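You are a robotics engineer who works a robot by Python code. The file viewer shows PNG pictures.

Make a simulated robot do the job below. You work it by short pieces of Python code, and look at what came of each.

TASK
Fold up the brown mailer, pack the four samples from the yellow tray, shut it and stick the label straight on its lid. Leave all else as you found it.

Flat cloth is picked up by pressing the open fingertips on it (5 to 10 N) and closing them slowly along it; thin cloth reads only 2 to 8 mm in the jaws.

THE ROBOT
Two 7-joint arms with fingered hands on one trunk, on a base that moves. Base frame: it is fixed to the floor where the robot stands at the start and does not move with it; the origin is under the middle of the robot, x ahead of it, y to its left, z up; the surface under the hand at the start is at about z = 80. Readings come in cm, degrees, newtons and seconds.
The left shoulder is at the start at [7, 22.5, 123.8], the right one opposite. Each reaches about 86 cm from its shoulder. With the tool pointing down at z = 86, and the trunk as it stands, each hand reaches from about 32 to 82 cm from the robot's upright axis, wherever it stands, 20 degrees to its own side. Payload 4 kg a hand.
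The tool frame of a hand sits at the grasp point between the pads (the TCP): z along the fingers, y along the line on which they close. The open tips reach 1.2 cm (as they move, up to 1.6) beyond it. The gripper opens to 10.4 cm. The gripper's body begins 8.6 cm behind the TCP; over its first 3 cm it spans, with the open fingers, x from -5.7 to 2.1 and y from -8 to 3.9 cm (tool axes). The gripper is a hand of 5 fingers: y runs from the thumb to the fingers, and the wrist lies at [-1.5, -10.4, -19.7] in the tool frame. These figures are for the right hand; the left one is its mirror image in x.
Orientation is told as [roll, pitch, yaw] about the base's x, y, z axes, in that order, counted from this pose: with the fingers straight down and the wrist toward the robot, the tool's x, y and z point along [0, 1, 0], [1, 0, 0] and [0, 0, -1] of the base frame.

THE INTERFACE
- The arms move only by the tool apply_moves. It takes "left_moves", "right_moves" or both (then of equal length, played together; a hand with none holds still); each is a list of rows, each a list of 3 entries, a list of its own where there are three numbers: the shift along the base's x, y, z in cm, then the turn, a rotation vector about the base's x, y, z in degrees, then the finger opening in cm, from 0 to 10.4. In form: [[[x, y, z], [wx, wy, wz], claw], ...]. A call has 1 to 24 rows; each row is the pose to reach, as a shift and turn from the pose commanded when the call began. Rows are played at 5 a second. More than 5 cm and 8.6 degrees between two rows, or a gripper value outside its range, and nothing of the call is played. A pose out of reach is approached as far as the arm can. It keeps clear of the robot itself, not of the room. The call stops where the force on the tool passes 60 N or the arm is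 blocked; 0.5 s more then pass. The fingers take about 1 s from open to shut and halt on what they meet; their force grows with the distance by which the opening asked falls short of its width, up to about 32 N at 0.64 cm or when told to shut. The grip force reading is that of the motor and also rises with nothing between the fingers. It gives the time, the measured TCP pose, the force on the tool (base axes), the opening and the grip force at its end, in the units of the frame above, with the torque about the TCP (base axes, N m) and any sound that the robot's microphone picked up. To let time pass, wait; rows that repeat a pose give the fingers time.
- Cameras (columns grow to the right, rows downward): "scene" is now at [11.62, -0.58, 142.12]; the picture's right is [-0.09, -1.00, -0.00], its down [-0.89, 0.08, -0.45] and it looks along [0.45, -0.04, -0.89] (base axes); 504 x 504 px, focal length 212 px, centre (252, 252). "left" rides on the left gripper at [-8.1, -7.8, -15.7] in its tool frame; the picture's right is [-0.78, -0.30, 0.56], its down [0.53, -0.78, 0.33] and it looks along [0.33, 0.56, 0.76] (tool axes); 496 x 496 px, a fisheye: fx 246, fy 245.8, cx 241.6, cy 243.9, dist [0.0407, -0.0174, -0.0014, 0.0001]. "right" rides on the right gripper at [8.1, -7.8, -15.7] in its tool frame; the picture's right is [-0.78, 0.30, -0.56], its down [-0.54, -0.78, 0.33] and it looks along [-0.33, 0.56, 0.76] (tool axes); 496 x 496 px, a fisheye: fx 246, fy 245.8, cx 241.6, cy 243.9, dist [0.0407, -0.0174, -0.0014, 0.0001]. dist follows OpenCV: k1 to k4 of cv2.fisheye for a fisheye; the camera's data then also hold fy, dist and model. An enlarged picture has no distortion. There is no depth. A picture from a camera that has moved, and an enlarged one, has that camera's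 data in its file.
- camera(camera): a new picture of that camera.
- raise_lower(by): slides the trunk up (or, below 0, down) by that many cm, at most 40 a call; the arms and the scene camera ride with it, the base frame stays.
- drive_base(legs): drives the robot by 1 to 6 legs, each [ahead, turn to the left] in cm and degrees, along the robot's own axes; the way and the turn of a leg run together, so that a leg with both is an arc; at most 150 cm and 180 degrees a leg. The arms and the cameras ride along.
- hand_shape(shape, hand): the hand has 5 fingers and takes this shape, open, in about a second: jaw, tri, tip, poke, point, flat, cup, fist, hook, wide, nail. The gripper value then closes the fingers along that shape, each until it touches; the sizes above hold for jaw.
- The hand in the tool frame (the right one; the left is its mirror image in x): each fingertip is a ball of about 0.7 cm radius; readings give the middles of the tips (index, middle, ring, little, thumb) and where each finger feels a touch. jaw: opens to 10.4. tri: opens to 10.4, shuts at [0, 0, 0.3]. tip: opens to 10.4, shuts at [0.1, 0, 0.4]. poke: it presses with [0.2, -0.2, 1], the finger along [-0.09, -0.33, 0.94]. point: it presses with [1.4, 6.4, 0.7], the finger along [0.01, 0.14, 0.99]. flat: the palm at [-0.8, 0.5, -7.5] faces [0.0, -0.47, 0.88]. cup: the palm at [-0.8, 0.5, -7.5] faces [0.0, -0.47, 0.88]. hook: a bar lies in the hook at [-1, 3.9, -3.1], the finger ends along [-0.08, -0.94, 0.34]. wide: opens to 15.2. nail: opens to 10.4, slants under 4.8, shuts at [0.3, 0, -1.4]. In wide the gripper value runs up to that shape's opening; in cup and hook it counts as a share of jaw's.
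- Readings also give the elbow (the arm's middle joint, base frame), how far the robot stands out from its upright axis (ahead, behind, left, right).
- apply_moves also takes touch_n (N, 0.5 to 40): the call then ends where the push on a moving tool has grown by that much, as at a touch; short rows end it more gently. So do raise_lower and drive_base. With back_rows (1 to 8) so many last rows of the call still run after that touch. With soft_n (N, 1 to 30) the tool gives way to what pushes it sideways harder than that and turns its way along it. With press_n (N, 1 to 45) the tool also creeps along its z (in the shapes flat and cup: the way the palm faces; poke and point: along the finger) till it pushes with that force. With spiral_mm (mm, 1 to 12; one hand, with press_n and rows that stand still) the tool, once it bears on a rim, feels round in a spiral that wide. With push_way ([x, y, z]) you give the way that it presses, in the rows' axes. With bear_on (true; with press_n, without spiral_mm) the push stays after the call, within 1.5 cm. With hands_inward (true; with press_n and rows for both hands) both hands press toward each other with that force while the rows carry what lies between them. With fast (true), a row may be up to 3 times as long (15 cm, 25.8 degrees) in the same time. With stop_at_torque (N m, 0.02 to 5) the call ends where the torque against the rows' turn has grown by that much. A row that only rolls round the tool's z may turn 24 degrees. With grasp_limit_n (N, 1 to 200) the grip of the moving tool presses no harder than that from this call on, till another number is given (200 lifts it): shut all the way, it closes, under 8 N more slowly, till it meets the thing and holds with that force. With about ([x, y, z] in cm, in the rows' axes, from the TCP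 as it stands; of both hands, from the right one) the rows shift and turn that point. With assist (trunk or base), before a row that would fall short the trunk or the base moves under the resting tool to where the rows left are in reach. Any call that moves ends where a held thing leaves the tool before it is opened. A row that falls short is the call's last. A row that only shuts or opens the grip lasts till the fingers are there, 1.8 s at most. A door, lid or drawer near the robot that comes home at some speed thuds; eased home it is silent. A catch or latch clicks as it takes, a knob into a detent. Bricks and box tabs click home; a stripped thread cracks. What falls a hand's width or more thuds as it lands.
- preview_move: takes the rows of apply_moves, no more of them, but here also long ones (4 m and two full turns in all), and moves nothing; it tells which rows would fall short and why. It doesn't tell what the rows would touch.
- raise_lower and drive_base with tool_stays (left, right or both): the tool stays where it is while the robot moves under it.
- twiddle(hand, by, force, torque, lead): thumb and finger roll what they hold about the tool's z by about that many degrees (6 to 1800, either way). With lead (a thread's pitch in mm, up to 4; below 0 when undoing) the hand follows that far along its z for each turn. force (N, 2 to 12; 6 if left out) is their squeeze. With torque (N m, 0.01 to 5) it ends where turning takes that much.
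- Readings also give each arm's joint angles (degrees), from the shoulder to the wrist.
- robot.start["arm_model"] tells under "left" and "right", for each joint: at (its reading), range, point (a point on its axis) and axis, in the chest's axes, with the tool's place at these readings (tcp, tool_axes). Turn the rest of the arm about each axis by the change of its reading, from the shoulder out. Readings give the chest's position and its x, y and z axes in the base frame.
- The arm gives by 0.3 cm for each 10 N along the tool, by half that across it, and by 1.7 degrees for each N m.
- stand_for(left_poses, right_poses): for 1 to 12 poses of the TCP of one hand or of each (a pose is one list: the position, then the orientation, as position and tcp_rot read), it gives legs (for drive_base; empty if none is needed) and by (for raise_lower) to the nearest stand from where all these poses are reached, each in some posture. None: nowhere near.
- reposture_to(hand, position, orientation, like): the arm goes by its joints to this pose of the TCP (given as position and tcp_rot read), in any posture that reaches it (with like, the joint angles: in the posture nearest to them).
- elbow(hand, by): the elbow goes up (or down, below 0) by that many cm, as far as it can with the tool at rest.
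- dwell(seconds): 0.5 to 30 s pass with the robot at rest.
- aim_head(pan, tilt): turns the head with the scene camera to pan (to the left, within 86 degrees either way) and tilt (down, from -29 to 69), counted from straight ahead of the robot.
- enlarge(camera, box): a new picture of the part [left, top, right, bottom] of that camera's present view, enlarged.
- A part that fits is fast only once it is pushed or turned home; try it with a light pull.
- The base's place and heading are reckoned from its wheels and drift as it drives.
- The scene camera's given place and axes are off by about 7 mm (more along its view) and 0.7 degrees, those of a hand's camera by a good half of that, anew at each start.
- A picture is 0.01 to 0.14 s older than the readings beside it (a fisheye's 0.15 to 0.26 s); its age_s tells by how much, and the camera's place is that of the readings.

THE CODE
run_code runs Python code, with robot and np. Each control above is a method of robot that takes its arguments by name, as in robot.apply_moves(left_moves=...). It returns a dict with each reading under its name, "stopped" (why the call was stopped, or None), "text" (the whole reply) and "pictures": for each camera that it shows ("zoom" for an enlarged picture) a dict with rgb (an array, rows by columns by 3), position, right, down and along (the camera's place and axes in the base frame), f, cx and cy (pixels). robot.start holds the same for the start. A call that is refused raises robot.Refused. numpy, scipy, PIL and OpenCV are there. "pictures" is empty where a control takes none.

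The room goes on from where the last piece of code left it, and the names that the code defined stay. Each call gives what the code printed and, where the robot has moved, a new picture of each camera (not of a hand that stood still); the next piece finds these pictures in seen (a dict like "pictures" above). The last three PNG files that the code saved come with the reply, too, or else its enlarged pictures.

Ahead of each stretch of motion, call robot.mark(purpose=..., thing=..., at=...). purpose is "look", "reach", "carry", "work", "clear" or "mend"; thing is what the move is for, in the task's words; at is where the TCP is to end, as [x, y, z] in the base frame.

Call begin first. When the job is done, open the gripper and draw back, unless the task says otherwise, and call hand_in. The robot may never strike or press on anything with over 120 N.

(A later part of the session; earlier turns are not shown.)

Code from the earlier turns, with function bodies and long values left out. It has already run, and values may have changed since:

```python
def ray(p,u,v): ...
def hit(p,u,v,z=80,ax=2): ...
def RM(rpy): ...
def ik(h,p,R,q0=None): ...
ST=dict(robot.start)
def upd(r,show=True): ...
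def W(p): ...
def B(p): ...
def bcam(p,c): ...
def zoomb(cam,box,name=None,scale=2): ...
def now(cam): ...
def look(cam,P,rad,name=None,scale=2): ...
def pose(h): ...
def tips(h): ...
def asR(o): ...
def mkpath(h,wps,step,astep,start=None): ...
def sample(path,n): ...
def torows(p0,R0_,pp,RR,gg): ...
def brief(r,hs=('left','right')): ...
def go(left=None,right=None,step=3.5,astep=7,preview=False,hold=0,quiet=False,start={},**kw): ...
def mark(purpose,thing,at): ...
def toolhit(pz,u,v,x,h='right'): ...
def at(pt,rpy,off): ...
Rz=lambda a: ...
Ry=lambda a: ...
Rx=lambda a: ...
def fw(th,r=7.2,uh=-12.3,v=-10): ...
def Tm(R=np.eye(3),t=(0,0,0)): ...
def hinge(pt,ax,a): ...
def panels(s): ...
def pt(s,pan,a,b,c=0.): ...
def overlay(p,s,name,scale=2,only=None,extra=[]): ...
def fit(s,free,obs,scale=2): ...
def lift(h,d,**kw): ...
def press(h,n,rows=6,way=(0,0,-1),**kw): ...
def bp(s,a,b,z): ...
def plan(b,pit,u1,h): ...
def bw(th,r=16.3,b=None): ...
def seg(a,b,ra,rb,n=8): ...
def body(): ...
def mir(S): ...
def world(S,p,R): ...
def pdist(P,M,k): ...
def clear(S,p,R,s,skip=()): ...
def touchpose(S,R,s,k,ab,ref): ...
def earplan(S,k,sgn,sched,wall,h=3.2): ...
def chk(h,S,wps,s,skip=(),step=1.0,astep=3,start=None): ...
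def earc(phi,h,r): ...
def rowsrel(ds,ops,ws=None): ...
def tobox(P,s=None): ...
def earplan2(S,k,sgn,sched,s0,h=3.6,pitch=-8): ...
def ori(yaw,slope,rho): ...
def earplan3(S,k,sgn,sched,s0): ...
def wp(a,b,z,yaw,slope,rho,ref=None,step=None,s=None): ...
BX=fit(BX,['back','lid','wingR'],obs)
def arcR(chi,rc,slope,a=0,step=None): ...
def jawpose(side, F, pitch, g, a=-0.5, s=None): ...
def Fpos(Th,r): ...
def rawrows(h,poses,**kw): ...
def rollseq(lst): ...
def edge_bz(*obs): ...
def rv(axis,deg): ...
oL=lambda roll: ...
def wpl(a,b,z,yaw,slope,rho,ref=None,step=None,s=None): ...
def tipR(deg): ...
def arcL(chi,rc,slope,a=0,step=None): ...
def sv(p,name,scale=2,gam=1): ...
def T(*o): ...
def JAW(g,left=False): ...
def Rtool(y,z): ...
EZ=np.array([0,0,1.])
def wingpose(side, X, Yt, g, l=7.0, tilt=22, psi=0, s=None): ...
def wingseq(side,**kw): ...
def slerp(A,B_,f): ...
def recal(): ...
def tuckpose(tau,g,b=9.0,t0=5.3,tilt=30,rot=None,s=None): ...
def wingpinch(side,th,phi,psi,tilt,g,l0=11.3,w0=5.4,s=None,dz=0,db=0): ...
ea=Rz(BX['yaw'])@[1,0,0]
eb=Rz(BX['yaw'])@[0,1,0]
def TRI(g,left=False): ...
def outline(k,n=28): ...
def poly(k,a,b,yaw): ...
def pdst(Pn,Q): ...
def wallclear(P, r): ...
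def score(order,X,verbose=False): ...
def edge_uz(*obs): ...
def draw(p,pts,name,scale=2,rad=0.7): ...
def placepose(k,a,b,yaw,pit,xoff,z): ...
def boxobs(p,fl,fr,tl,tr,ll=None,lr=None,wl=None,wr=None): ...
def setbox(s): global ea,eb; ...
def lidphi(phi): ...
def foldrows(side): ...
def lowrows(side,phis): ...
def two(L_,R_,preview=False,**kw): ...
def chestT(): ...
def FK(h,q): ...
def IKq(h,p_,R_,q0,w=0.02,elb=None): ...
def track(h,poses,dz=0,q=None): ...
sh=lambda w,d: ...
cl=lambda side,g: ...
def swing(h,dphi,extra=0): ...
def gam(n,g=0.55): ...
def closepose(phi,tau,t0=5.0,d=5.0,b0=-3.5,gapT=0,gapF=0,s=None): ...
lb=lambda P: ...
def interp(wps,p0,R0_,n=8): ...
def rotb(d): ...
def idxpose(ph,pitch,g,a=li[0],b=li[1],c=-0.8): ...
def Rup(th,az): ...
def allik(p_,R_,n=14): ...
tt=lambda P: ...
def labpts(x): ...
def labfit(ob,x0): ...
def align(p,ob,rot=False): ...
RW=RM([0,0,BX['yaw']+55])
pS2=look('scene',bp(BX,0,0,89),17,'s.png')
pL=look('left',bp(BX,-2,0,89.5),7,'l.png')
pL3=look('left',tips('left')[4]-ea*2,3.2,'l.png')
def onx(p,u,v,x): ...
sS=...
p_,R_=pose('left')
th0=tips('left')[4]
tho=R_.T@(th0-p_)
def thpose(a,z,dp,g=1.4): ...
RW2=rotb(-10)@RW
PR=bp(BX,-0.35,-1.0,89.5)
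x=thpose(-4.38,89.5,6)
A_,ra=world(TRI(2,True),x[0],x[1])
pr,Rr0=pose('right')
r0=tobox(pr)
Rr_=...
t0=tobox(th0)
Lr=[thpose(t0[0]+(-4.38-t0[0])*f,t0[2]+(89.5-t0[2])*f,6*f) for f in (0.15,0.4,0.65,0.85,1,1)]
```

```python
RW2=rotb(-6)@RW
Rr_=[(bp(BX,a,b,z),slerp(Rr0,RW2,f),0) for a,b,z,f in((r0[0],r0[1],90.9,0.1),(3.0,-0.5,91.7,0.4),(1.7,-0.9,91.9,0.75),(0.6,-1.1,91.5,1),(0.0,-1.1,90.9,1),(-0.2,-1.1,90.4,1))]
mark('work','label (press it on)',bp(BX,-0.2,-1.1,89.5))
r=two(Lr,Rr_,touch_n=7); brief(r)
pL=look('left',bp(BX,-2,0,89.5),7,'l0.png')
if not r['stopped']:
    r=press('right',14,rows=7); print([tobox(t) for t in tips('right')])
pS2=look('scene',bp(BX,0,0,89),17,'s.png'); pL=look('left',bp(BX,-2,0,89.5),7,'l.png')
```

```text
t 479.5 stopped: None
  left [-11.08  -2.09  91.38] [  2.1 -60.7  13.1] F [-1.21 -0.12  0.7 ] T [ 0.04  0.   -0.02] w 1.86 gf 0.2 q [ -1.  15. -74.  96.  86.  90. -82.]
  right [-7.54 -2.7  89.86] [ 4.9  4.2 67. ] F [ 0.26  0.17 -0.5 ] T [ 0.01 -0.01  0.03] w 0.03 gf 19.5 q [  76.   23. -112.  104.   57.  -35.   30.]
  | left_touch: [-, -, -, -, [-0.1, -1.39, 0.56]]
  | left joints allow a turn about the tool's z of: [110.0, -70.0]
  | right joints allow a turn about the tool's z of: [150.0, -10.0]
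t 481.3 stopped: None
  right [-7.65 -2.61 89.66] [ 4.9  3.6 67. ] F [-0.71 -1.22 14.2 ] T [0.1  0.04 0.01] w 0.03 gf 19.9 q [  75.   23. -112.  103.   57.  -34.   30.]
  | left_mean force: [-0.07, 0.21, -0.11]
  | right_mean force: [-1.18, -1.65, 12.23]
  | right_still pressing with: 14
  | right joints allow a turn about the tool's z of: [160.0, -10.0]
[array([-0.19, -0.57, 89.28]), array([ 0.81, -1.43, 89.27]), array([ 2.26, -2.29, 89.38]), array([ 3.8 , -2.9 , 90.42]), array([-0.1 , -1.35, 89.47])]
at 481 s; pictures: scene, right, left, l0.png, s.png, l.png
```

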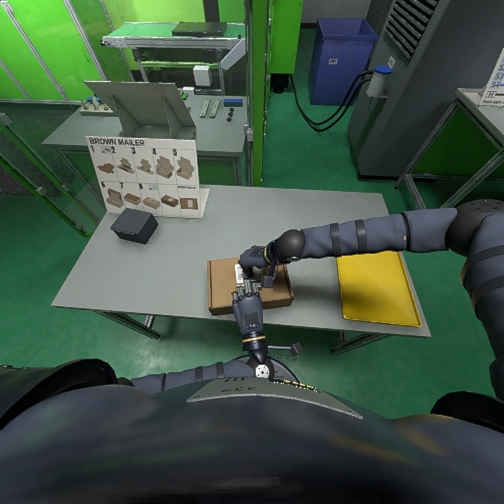

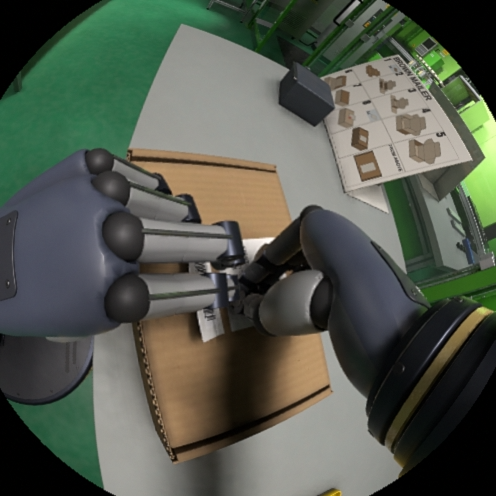

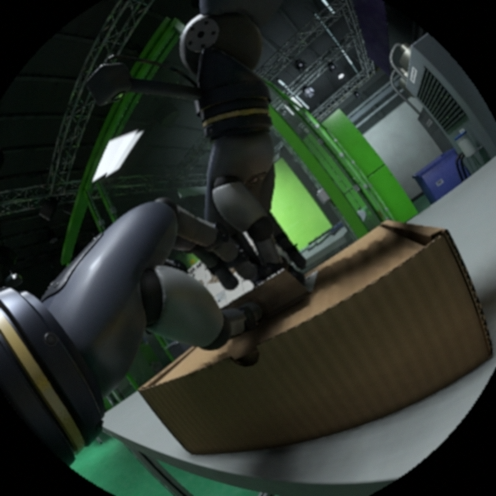

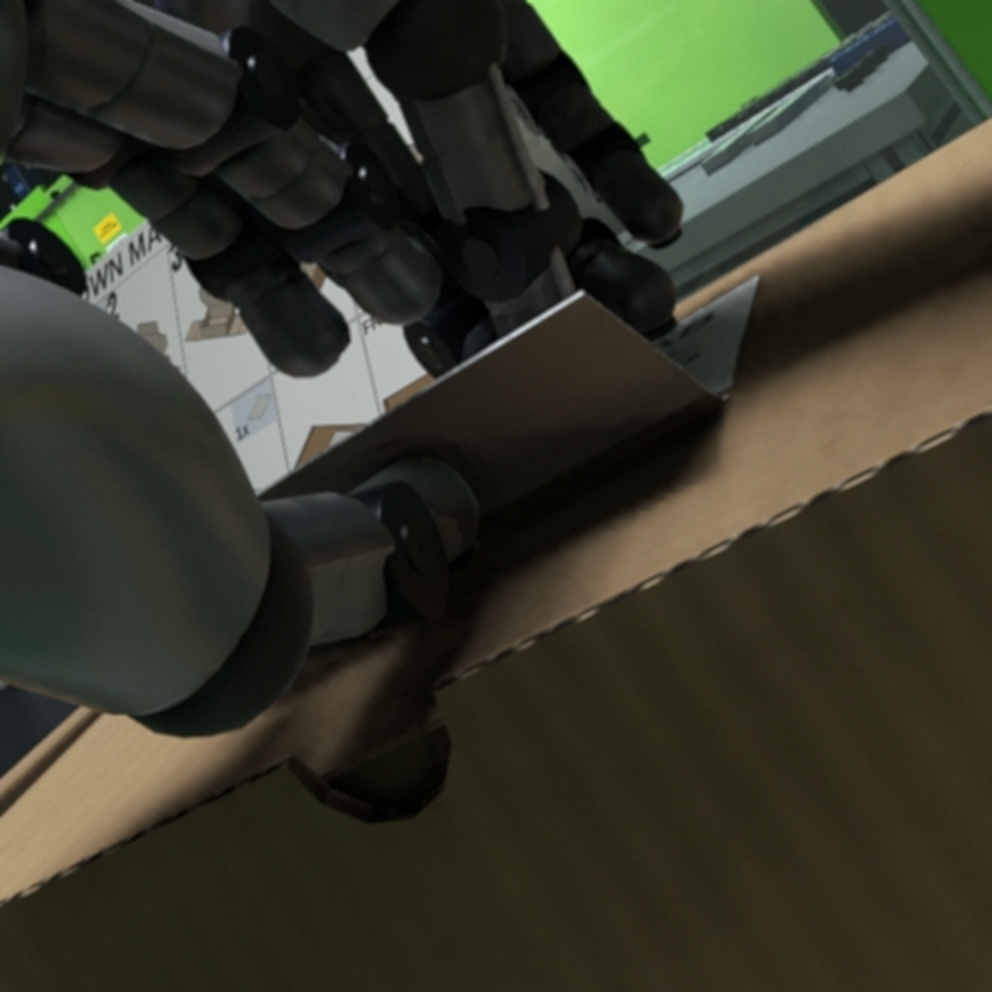

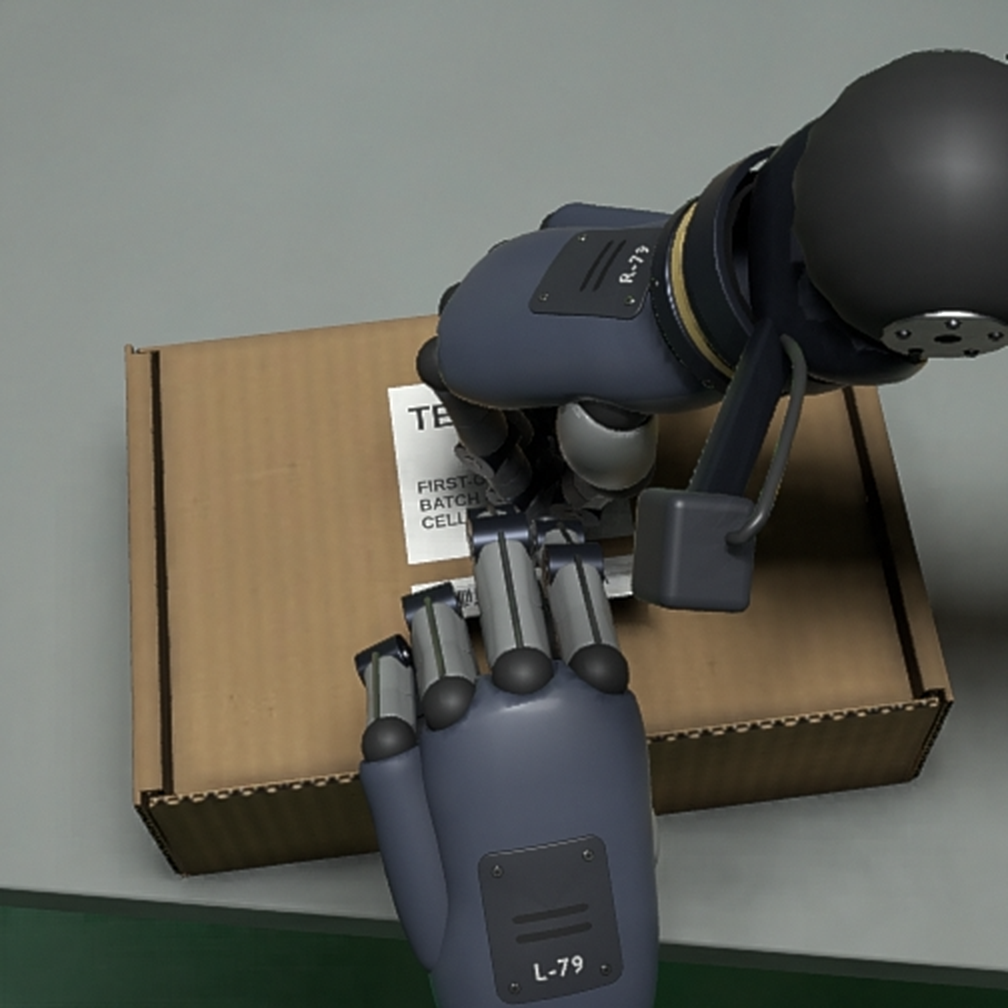

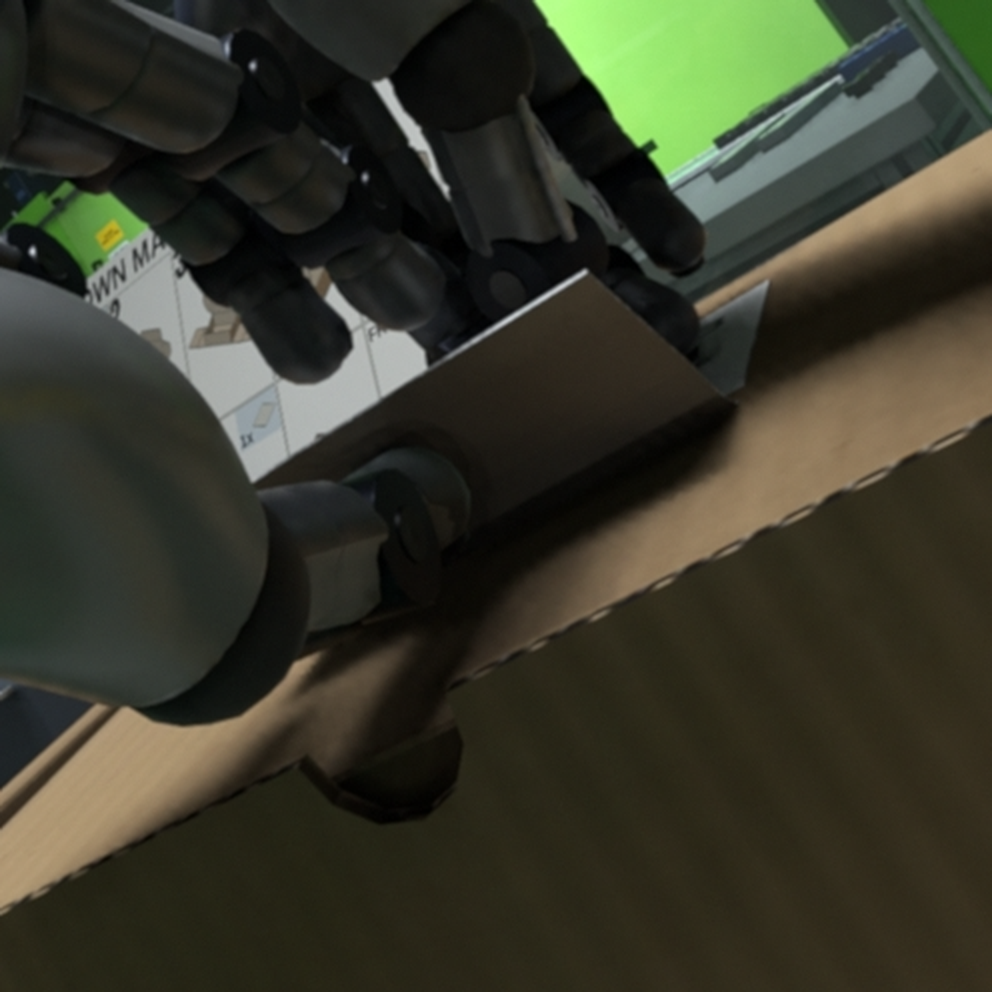

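```python
p_,R_=pose('left')
rows=[(p_-ea*a+EZ*z,R_,1.4) for a,z in((0.4,0.05),(0.9,0.1),(1.5,0.15),(2.1,0.2),(2.7,0.3),(3.3,0.5))]
mark('clear','label',rows[-1][0])
r=rawrows('left',rows,touch_n=4); brief(r); print(tobox(tips('left')[4]))
pS2=look('scene',bp(BX,0,0,89),17,'s.png'); pL=look('left',bp(BX,-2,0,89.5),7,'l.png')
```

```text
t 483.3 stopped: None
  left [-14.44  -2.77  91.86] [  1.9 -61.   13.1] F [-0.61 -0.06  0.  ] T [-0.02  0.01  0.02] w 1.42 gf 0.1 q [ -3.  15. -77.  97.  83.  93. -83.]
  right [-7.65 -2.61 89.66] [ 4.9  3.6 67. ] F [-0.77 -2.17 14.8 ] T [ 0.06  0.03 -0.03] w 0.03 gf 19.9 q [  75.   23. -112.  103.   57.  -34.   30.]
  | right_still pressing with: 14
  | left joints allow a turn about the tool's z of: [110.0, -70.0]
[-7.36  0.2  90.45]
at 483 s; pictures: scene, left, s.png, l.png
```

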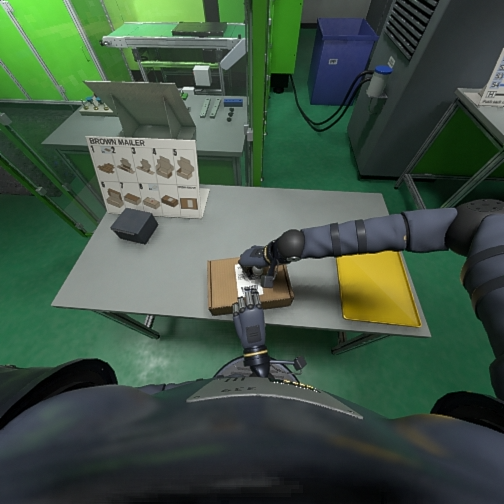

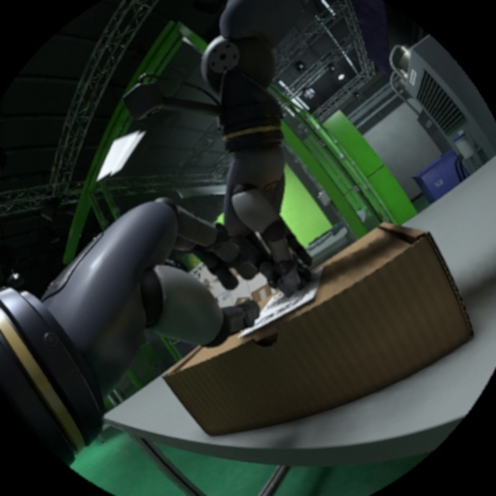

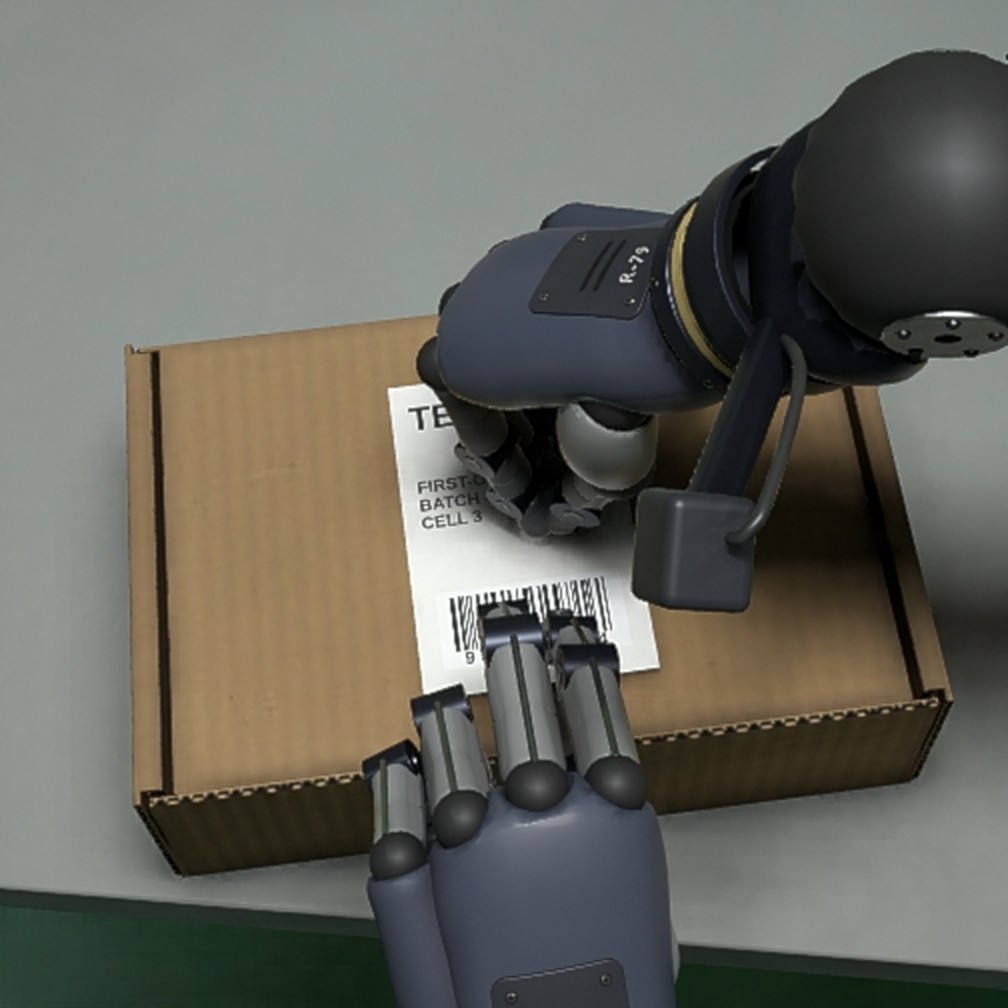

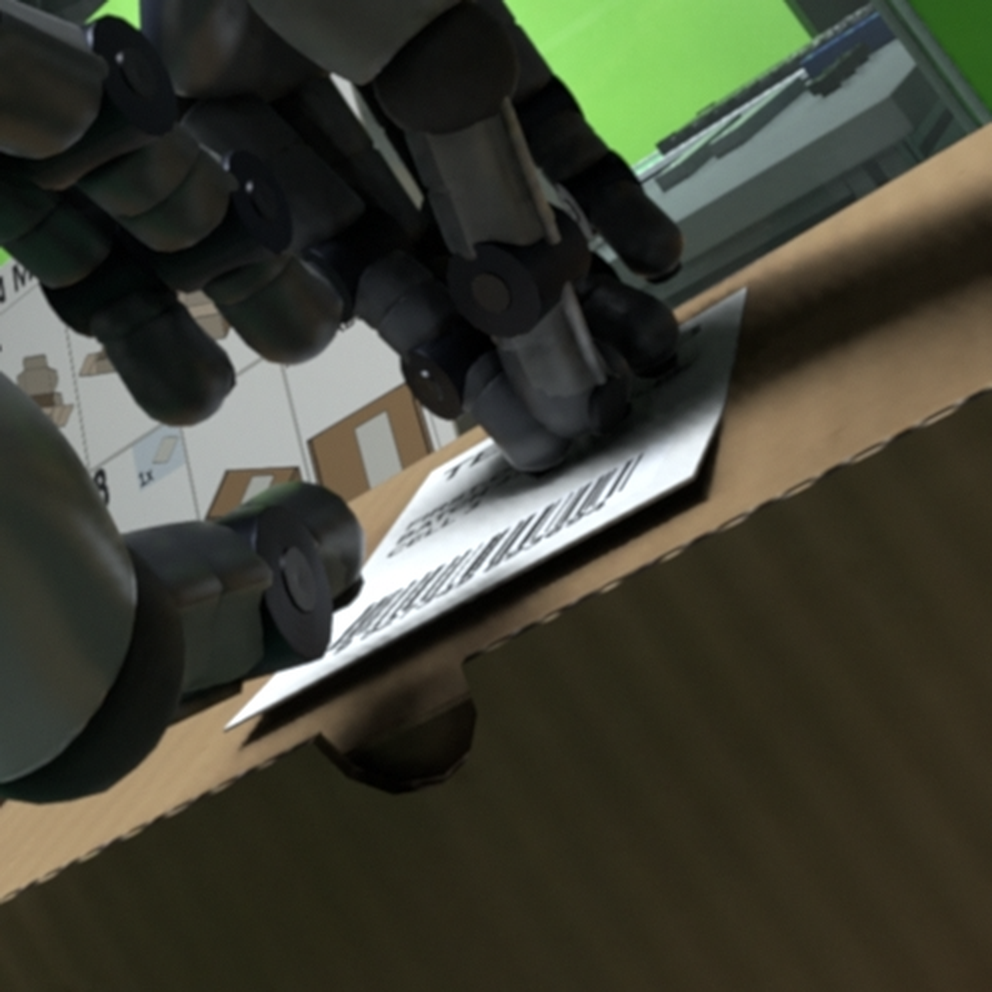

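```python
p_,R_=pose('left'); RLe=RM([0,-55,0])
wl=[(p_-ea*3+EZ*1.5+eb*1.5,R_,2.5),(bp(BX,-12.5,9,95.5),slerp(R_,RLe,0.5),5),(bp(BX,-12,19,96),RLe,8)]
chk('left',TRI(6,True),wl[1:],BX,start=(wl[0][0],R_))
pa=mkpath('left',wl,3,7); pp,RR,gg=sample(pa,8)
Lr=list(zip(pp,RR,gg))
pr,Rr0=pose('right'); r0=tobox(pr); RW3=rotb(-3)@RW
Rr_=[(bp(BX,a,b,z),slerp(Rr0,RW3,f),0) for a,b,z,f in((r0[0],r0[1],90.9,0.1),(-0.6,-1.0,91.8,0.3),(-1.7,-0.7,92.2,0.5),(-3.0,-0.4,92.2,0.75),(-4.1,-0.2,91.9,1),(-4.7,0,91.4,1),(-4.85,0,90.9,1),(-4.85,0,90.45,1))]
for x,y in zip(Lr,Rr_):
    A_,ra=world(TRI(x[2],True),x[0],x[1]); B_,rb=world(JAW(0),y[0],y[1]); print((np.linalg.norm(A_[:,None]-B_[None],axis=2)-ra[:,None]-rb[None]).min().round(1),end=' ')
r=two(Lr,Rr_,preview=True)
if 'every row' in r['text']:
    mark('work','label (press it on)',bp(BX,-4.85,0,89.4))
    r=two(Lr,Rr_); brief(r)
    r=press('right',14,rows=7); print([tobox(t) for t in tips('right')])
    pS2=look('scene',bp(BX,0,0,89),17,'s.png'); pL=look('left',bp(BX,-2,0,89),8,'l.png'); pR=look('right',bp(BX,-2,0,89),12,'r.png')
```

```text
[('front', (2.7, [-18.0, -1.6, 93.5])), ('lid', (3.1, [-18.0, -1.6, 93.5])), ('tuck', (3.1, [-18.0, -1.6, 93.5])), ('sideL', (6.1, [-22.4, 7.3, 95.7])), ('inL', (6.4, [-22.2, 6.4, 95.7]))]
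5.4 6.9 8.0 8.0 8.4 9.8 11.9 14.2 every row is in reach
left fingertips at the last pose, as now bent (base frame): [[24.9, 13.5, 96.9], [25.3, 15.3, 96.9], [19.8, 18.4, 98.7], [19.6, 19.6, 98.9], [23.4, 14.8, 94.6]]
right fingertips at the last pose, as now bent (base frame): [[30.1, -4.3, 89.3], [31.1, -5.2, 89.3], [32.3, -6.2, 89.5], [33.8, -7.0, 90.6], [30.1, -5.1, 89.5]]
t 485.4 stopped: None
  left [-23.15  14.71  96.2 ] [  0.2 -55.1   0. ] F [-0.14  0.9   0.3 ] T [-0.01 -0.04 -0.01] w 8.19 gf 0.0 q [-12.  60. -84. 126.  81.  91. -66.]
  right [-12.34  -2.73  89.72] [ 2.8  2.1 66.9] F [-0.39  0.31 -1.2 ] T [ 0.05  0.01 -0.01] w 0.03 gf 19.8 q [  69.   26. -109.  113.   40.  -42.   41.]
  | left joints allow a turn about the tool's z of: [90.0, -100.0]
  | right joints allow a turn about the tool's z of: [90.0, -20.0]
t 487.3 stopped: None
  right [-12.55  -2.53  89.27] [ 2.6  1.5 67.2] F [-1.76  0.77 14.3 ] T [ 0.01  0.03 -0.01] w 0.03 gf 20.0 q [  68.   26. -109.  113.   39.  -42.   40.]
  | left_mean force: [-0.14, -0.08, 0.1]
  | right_mean force: [0.4, -0.02, 11.75]
  | right_still pressing with: 14
  | right joints allow a turn about the tool's z of: [90.0, -20.0]
[array([-5.28,  0.25, 88.95]), array([-3.85, -0.36, 89.05]), array([-2.5 , -1.2 , 89.12]), array([-1.01, -1.81, 90.23]), array([-4.43,  0.32, 89.2 ])]
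at 488 s; pictures: scene, right, left, s.png, l.png, r.png
```

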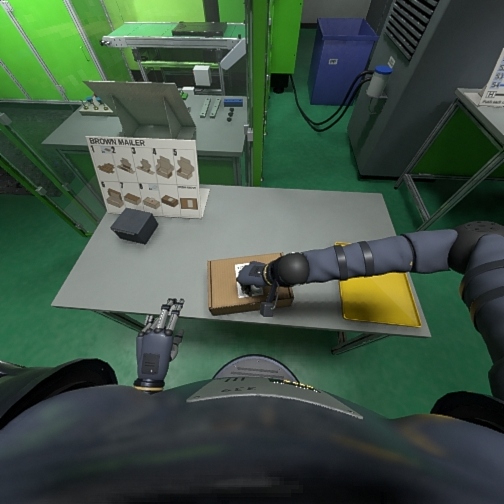

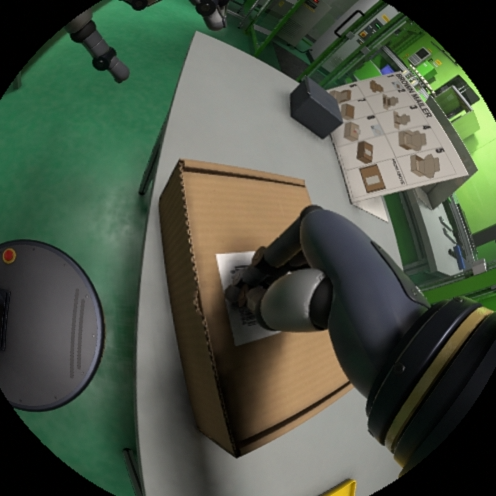

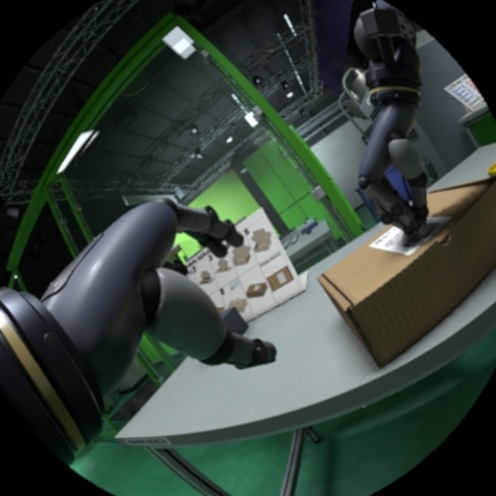

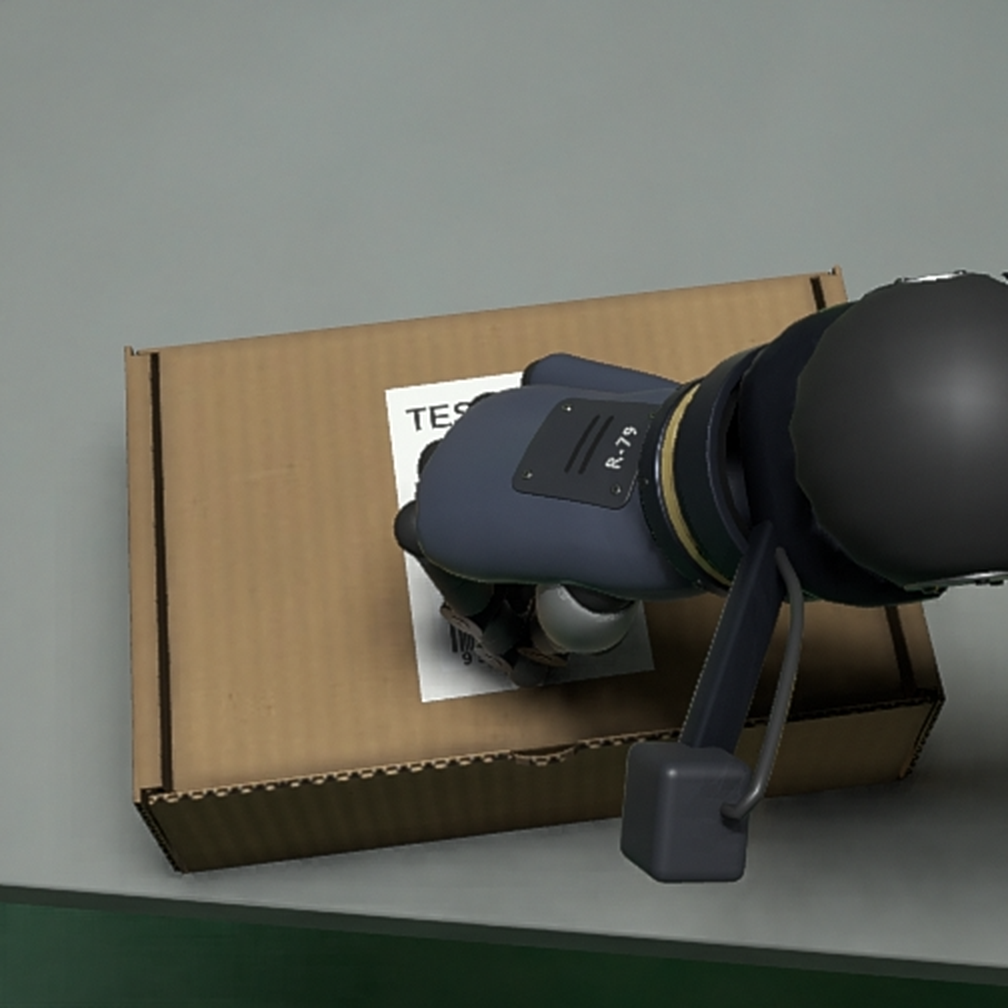

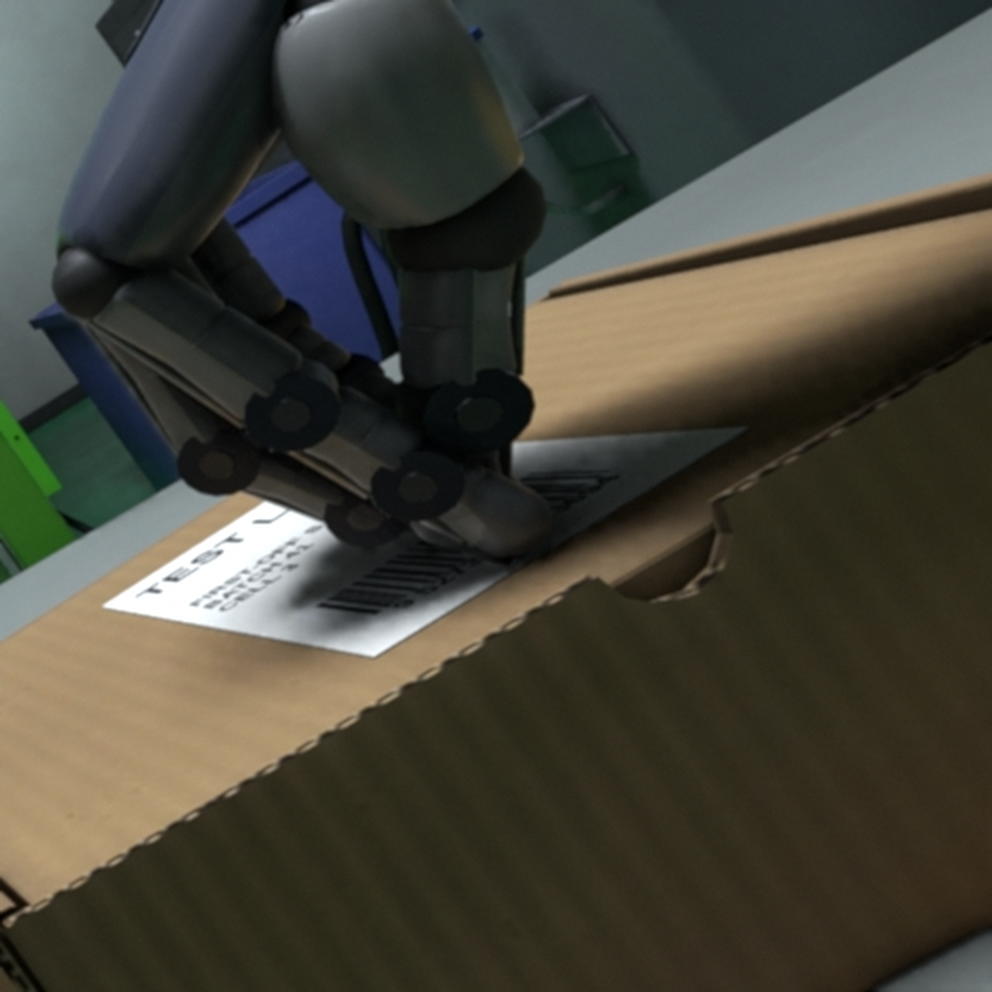

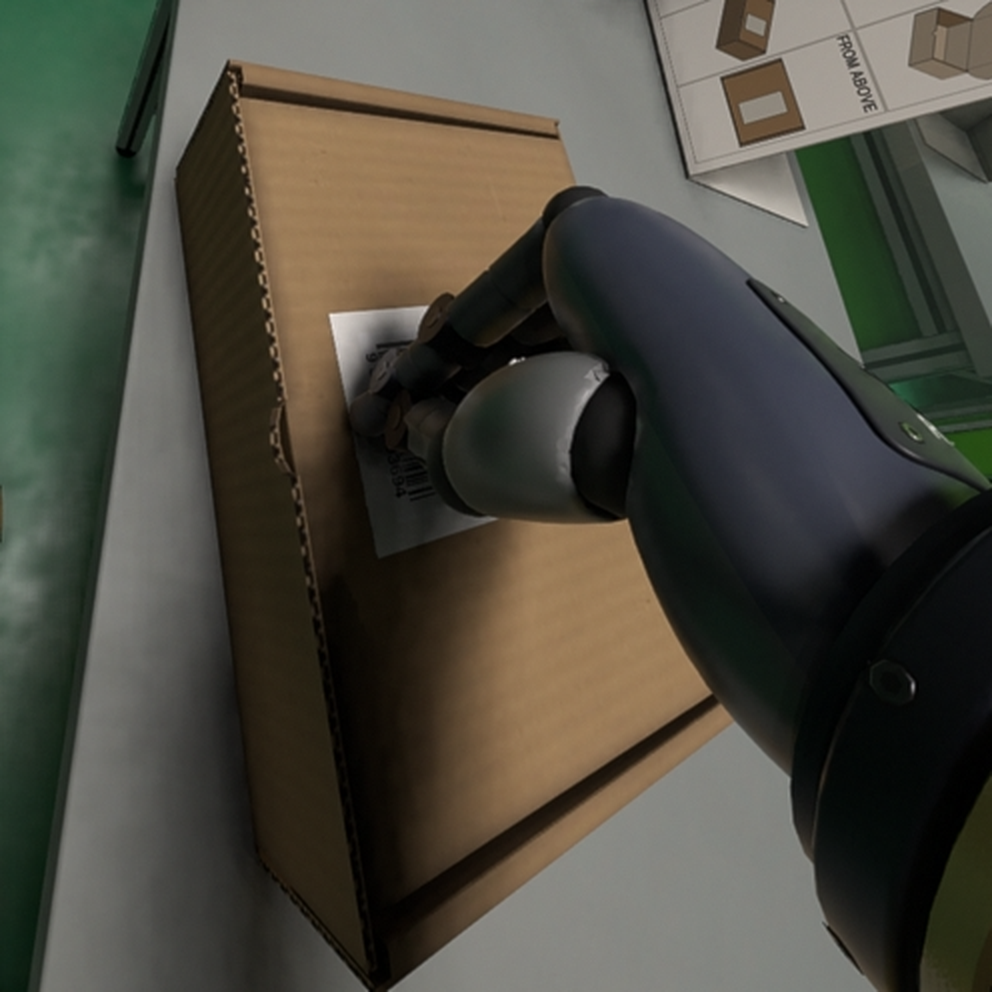

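```python
pr,Rr0=pose('right'); r0=tobox(pr)
rows=[(bp(BX,a,b,z),Rr0,0) for a,b,z in((r0[0],r0[1],90.9),(r0[0]+0.3,r0[1]-0.5,92.3),(r0[0]+1.0,r0[1]-1.5,93.3))]
mark('clear','label',rows[-1][0])
r=rawrows('right',rows); brief(r,['right'])
pS2=look('scene',bp(BX,0,0,89),17,'s.png'); pL=look('left',bp(BX,-1,0,88.5),6,'l.png'); pR=look('right',bp(BX,-2,0,89),8,'r.png')
```

```text
t 489.7 stopped: None
  right [-11.01  -4.07  92.29] [ 2.7  2.  66.9] F [-0.81  0.3   0.3 ] T [ 0.01 -0.02  0.01] w 0.03 gf 20.7 q [  74.   29. -109.  116.   46.  -42.   37.]
  | right joints allow a turn about the tool's z of: [140.0, -20.0]
at 491 s; pictures: scene, right, s.png, l.png, r.png
```

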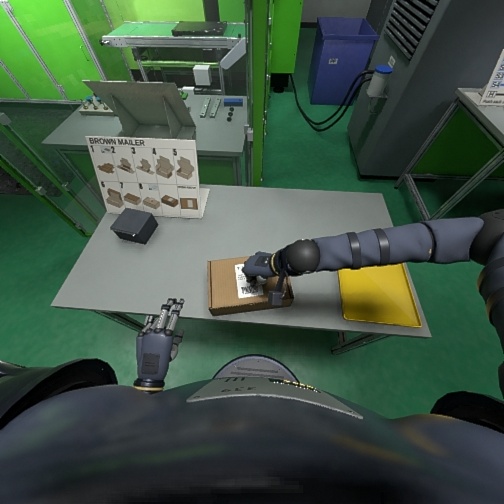

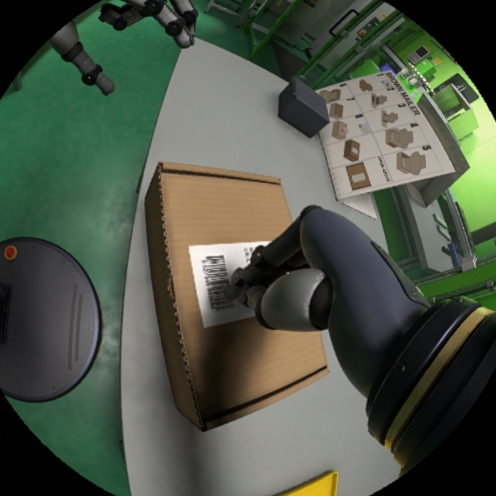

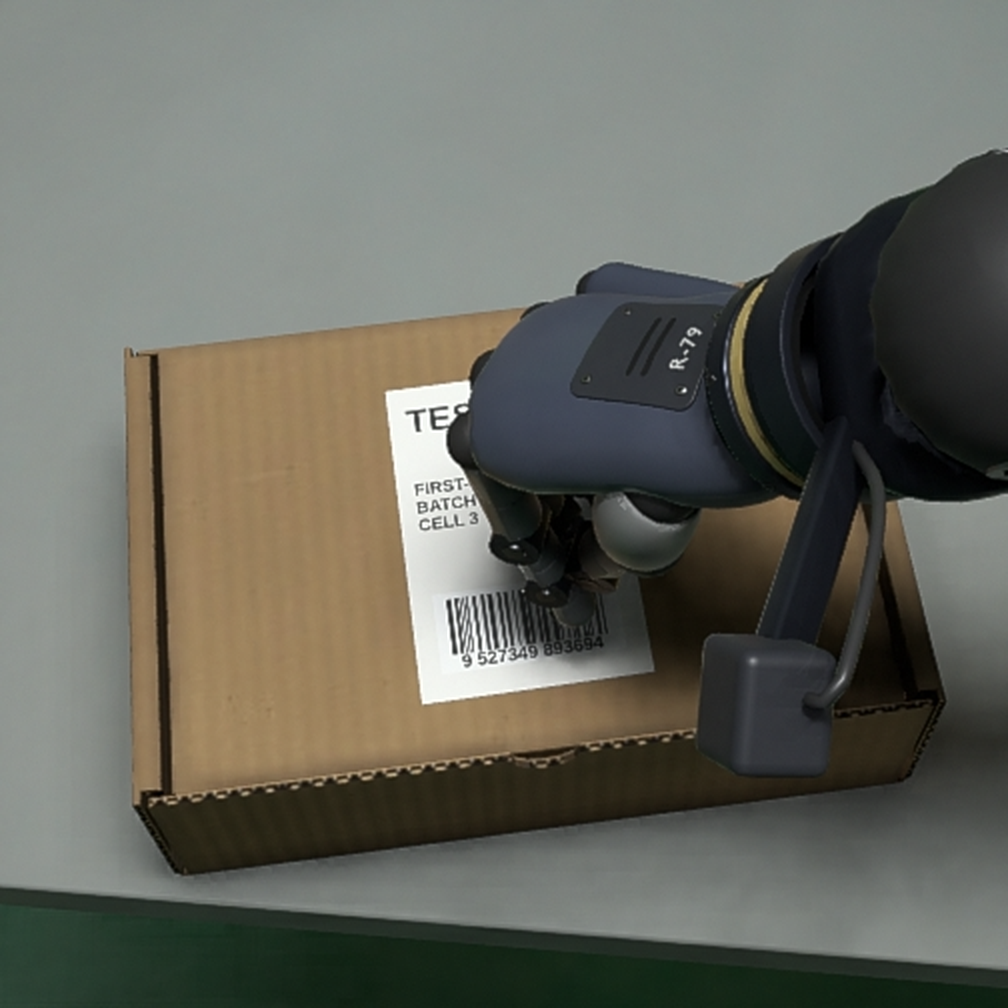

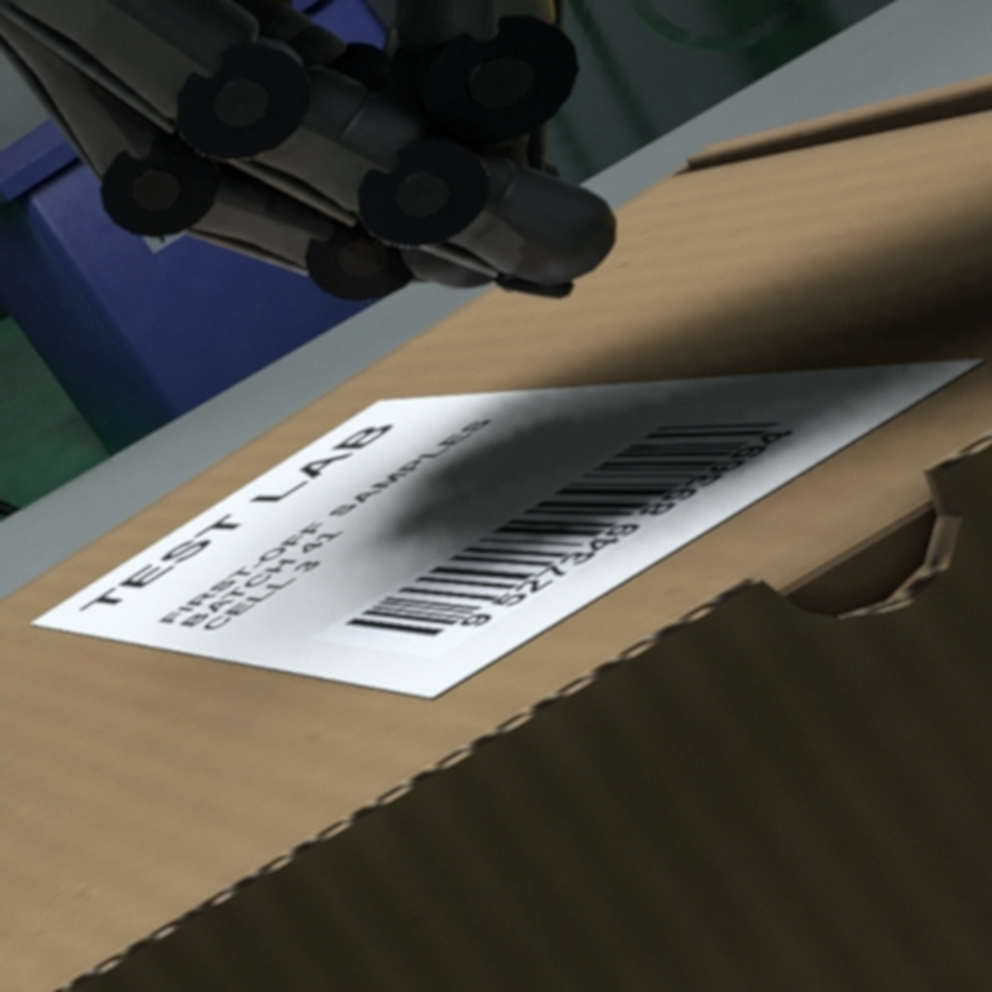

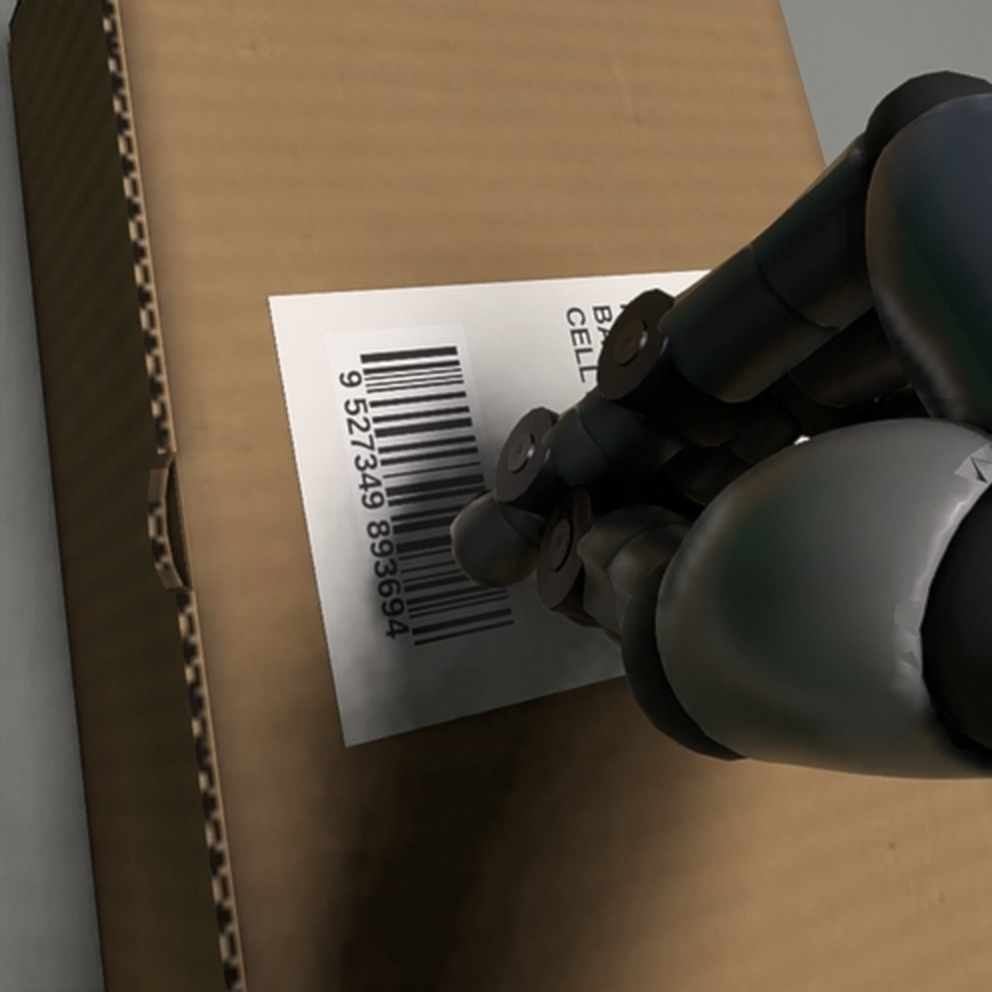

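```python
pr,Rr0=pose('right'); RE=RM([0,-5,45])
wr=[(pr+np.array([-0.5,-4,4.5]),slerp(Rr0,RE,0.2),3),(np.array([-12,-15,101.]),slerp(Rr0,RE,0.6),7),(np.array([-13,-25,102.]),RE,9)]
r=go(right=wr,preview=True)
if 'every row' in r['text']:
    mark('clear','mailer',wr[-1][0])
    r=go(right=wr)
    pS2=look('scene',bp(BX,0,0,88),17,'s.png'); pL=look('left',bp(BX,-2,2,86),14,'l.png'); pR=look('right',bp(BX,0,-4,86),15,'r.png')
```

```text
7 rows; every row is in reach
right fingertips at the last pose, as now bent (base frame): [[23.3, -25.4, 102.0], [24.5, -26.8, 101.9], [25.2, -28.3, 102.3], [26.2, -29.5, 103.5], [24.3, -25.8, 102.5]]
t 493.0 stopped: None
  left [-23.17  14.6   96.26] [  0.2 -55.1   0.1] F [-0.69  0.64 -0.1 ] T [0.   0.   0.03] w 8.2 gf 0.1 q [-12.  60. -84. 127.  81.  91. -66.]
  right [-13.21 -25.1  102.33] [ 0.1 -5.3 44.9] F [ 0.53  0.35 -0.2 ] T [ 0.03  0.01 -0.02] w 8.75 gf 0.0 q [  79.   80. -106.  144.   44.  -38.   35.]
  | right joints allow a turn about the tool's z of: [0.0, -250.0]
at 493 s; pictures: scene, right, s.png, l.png, r.png
```

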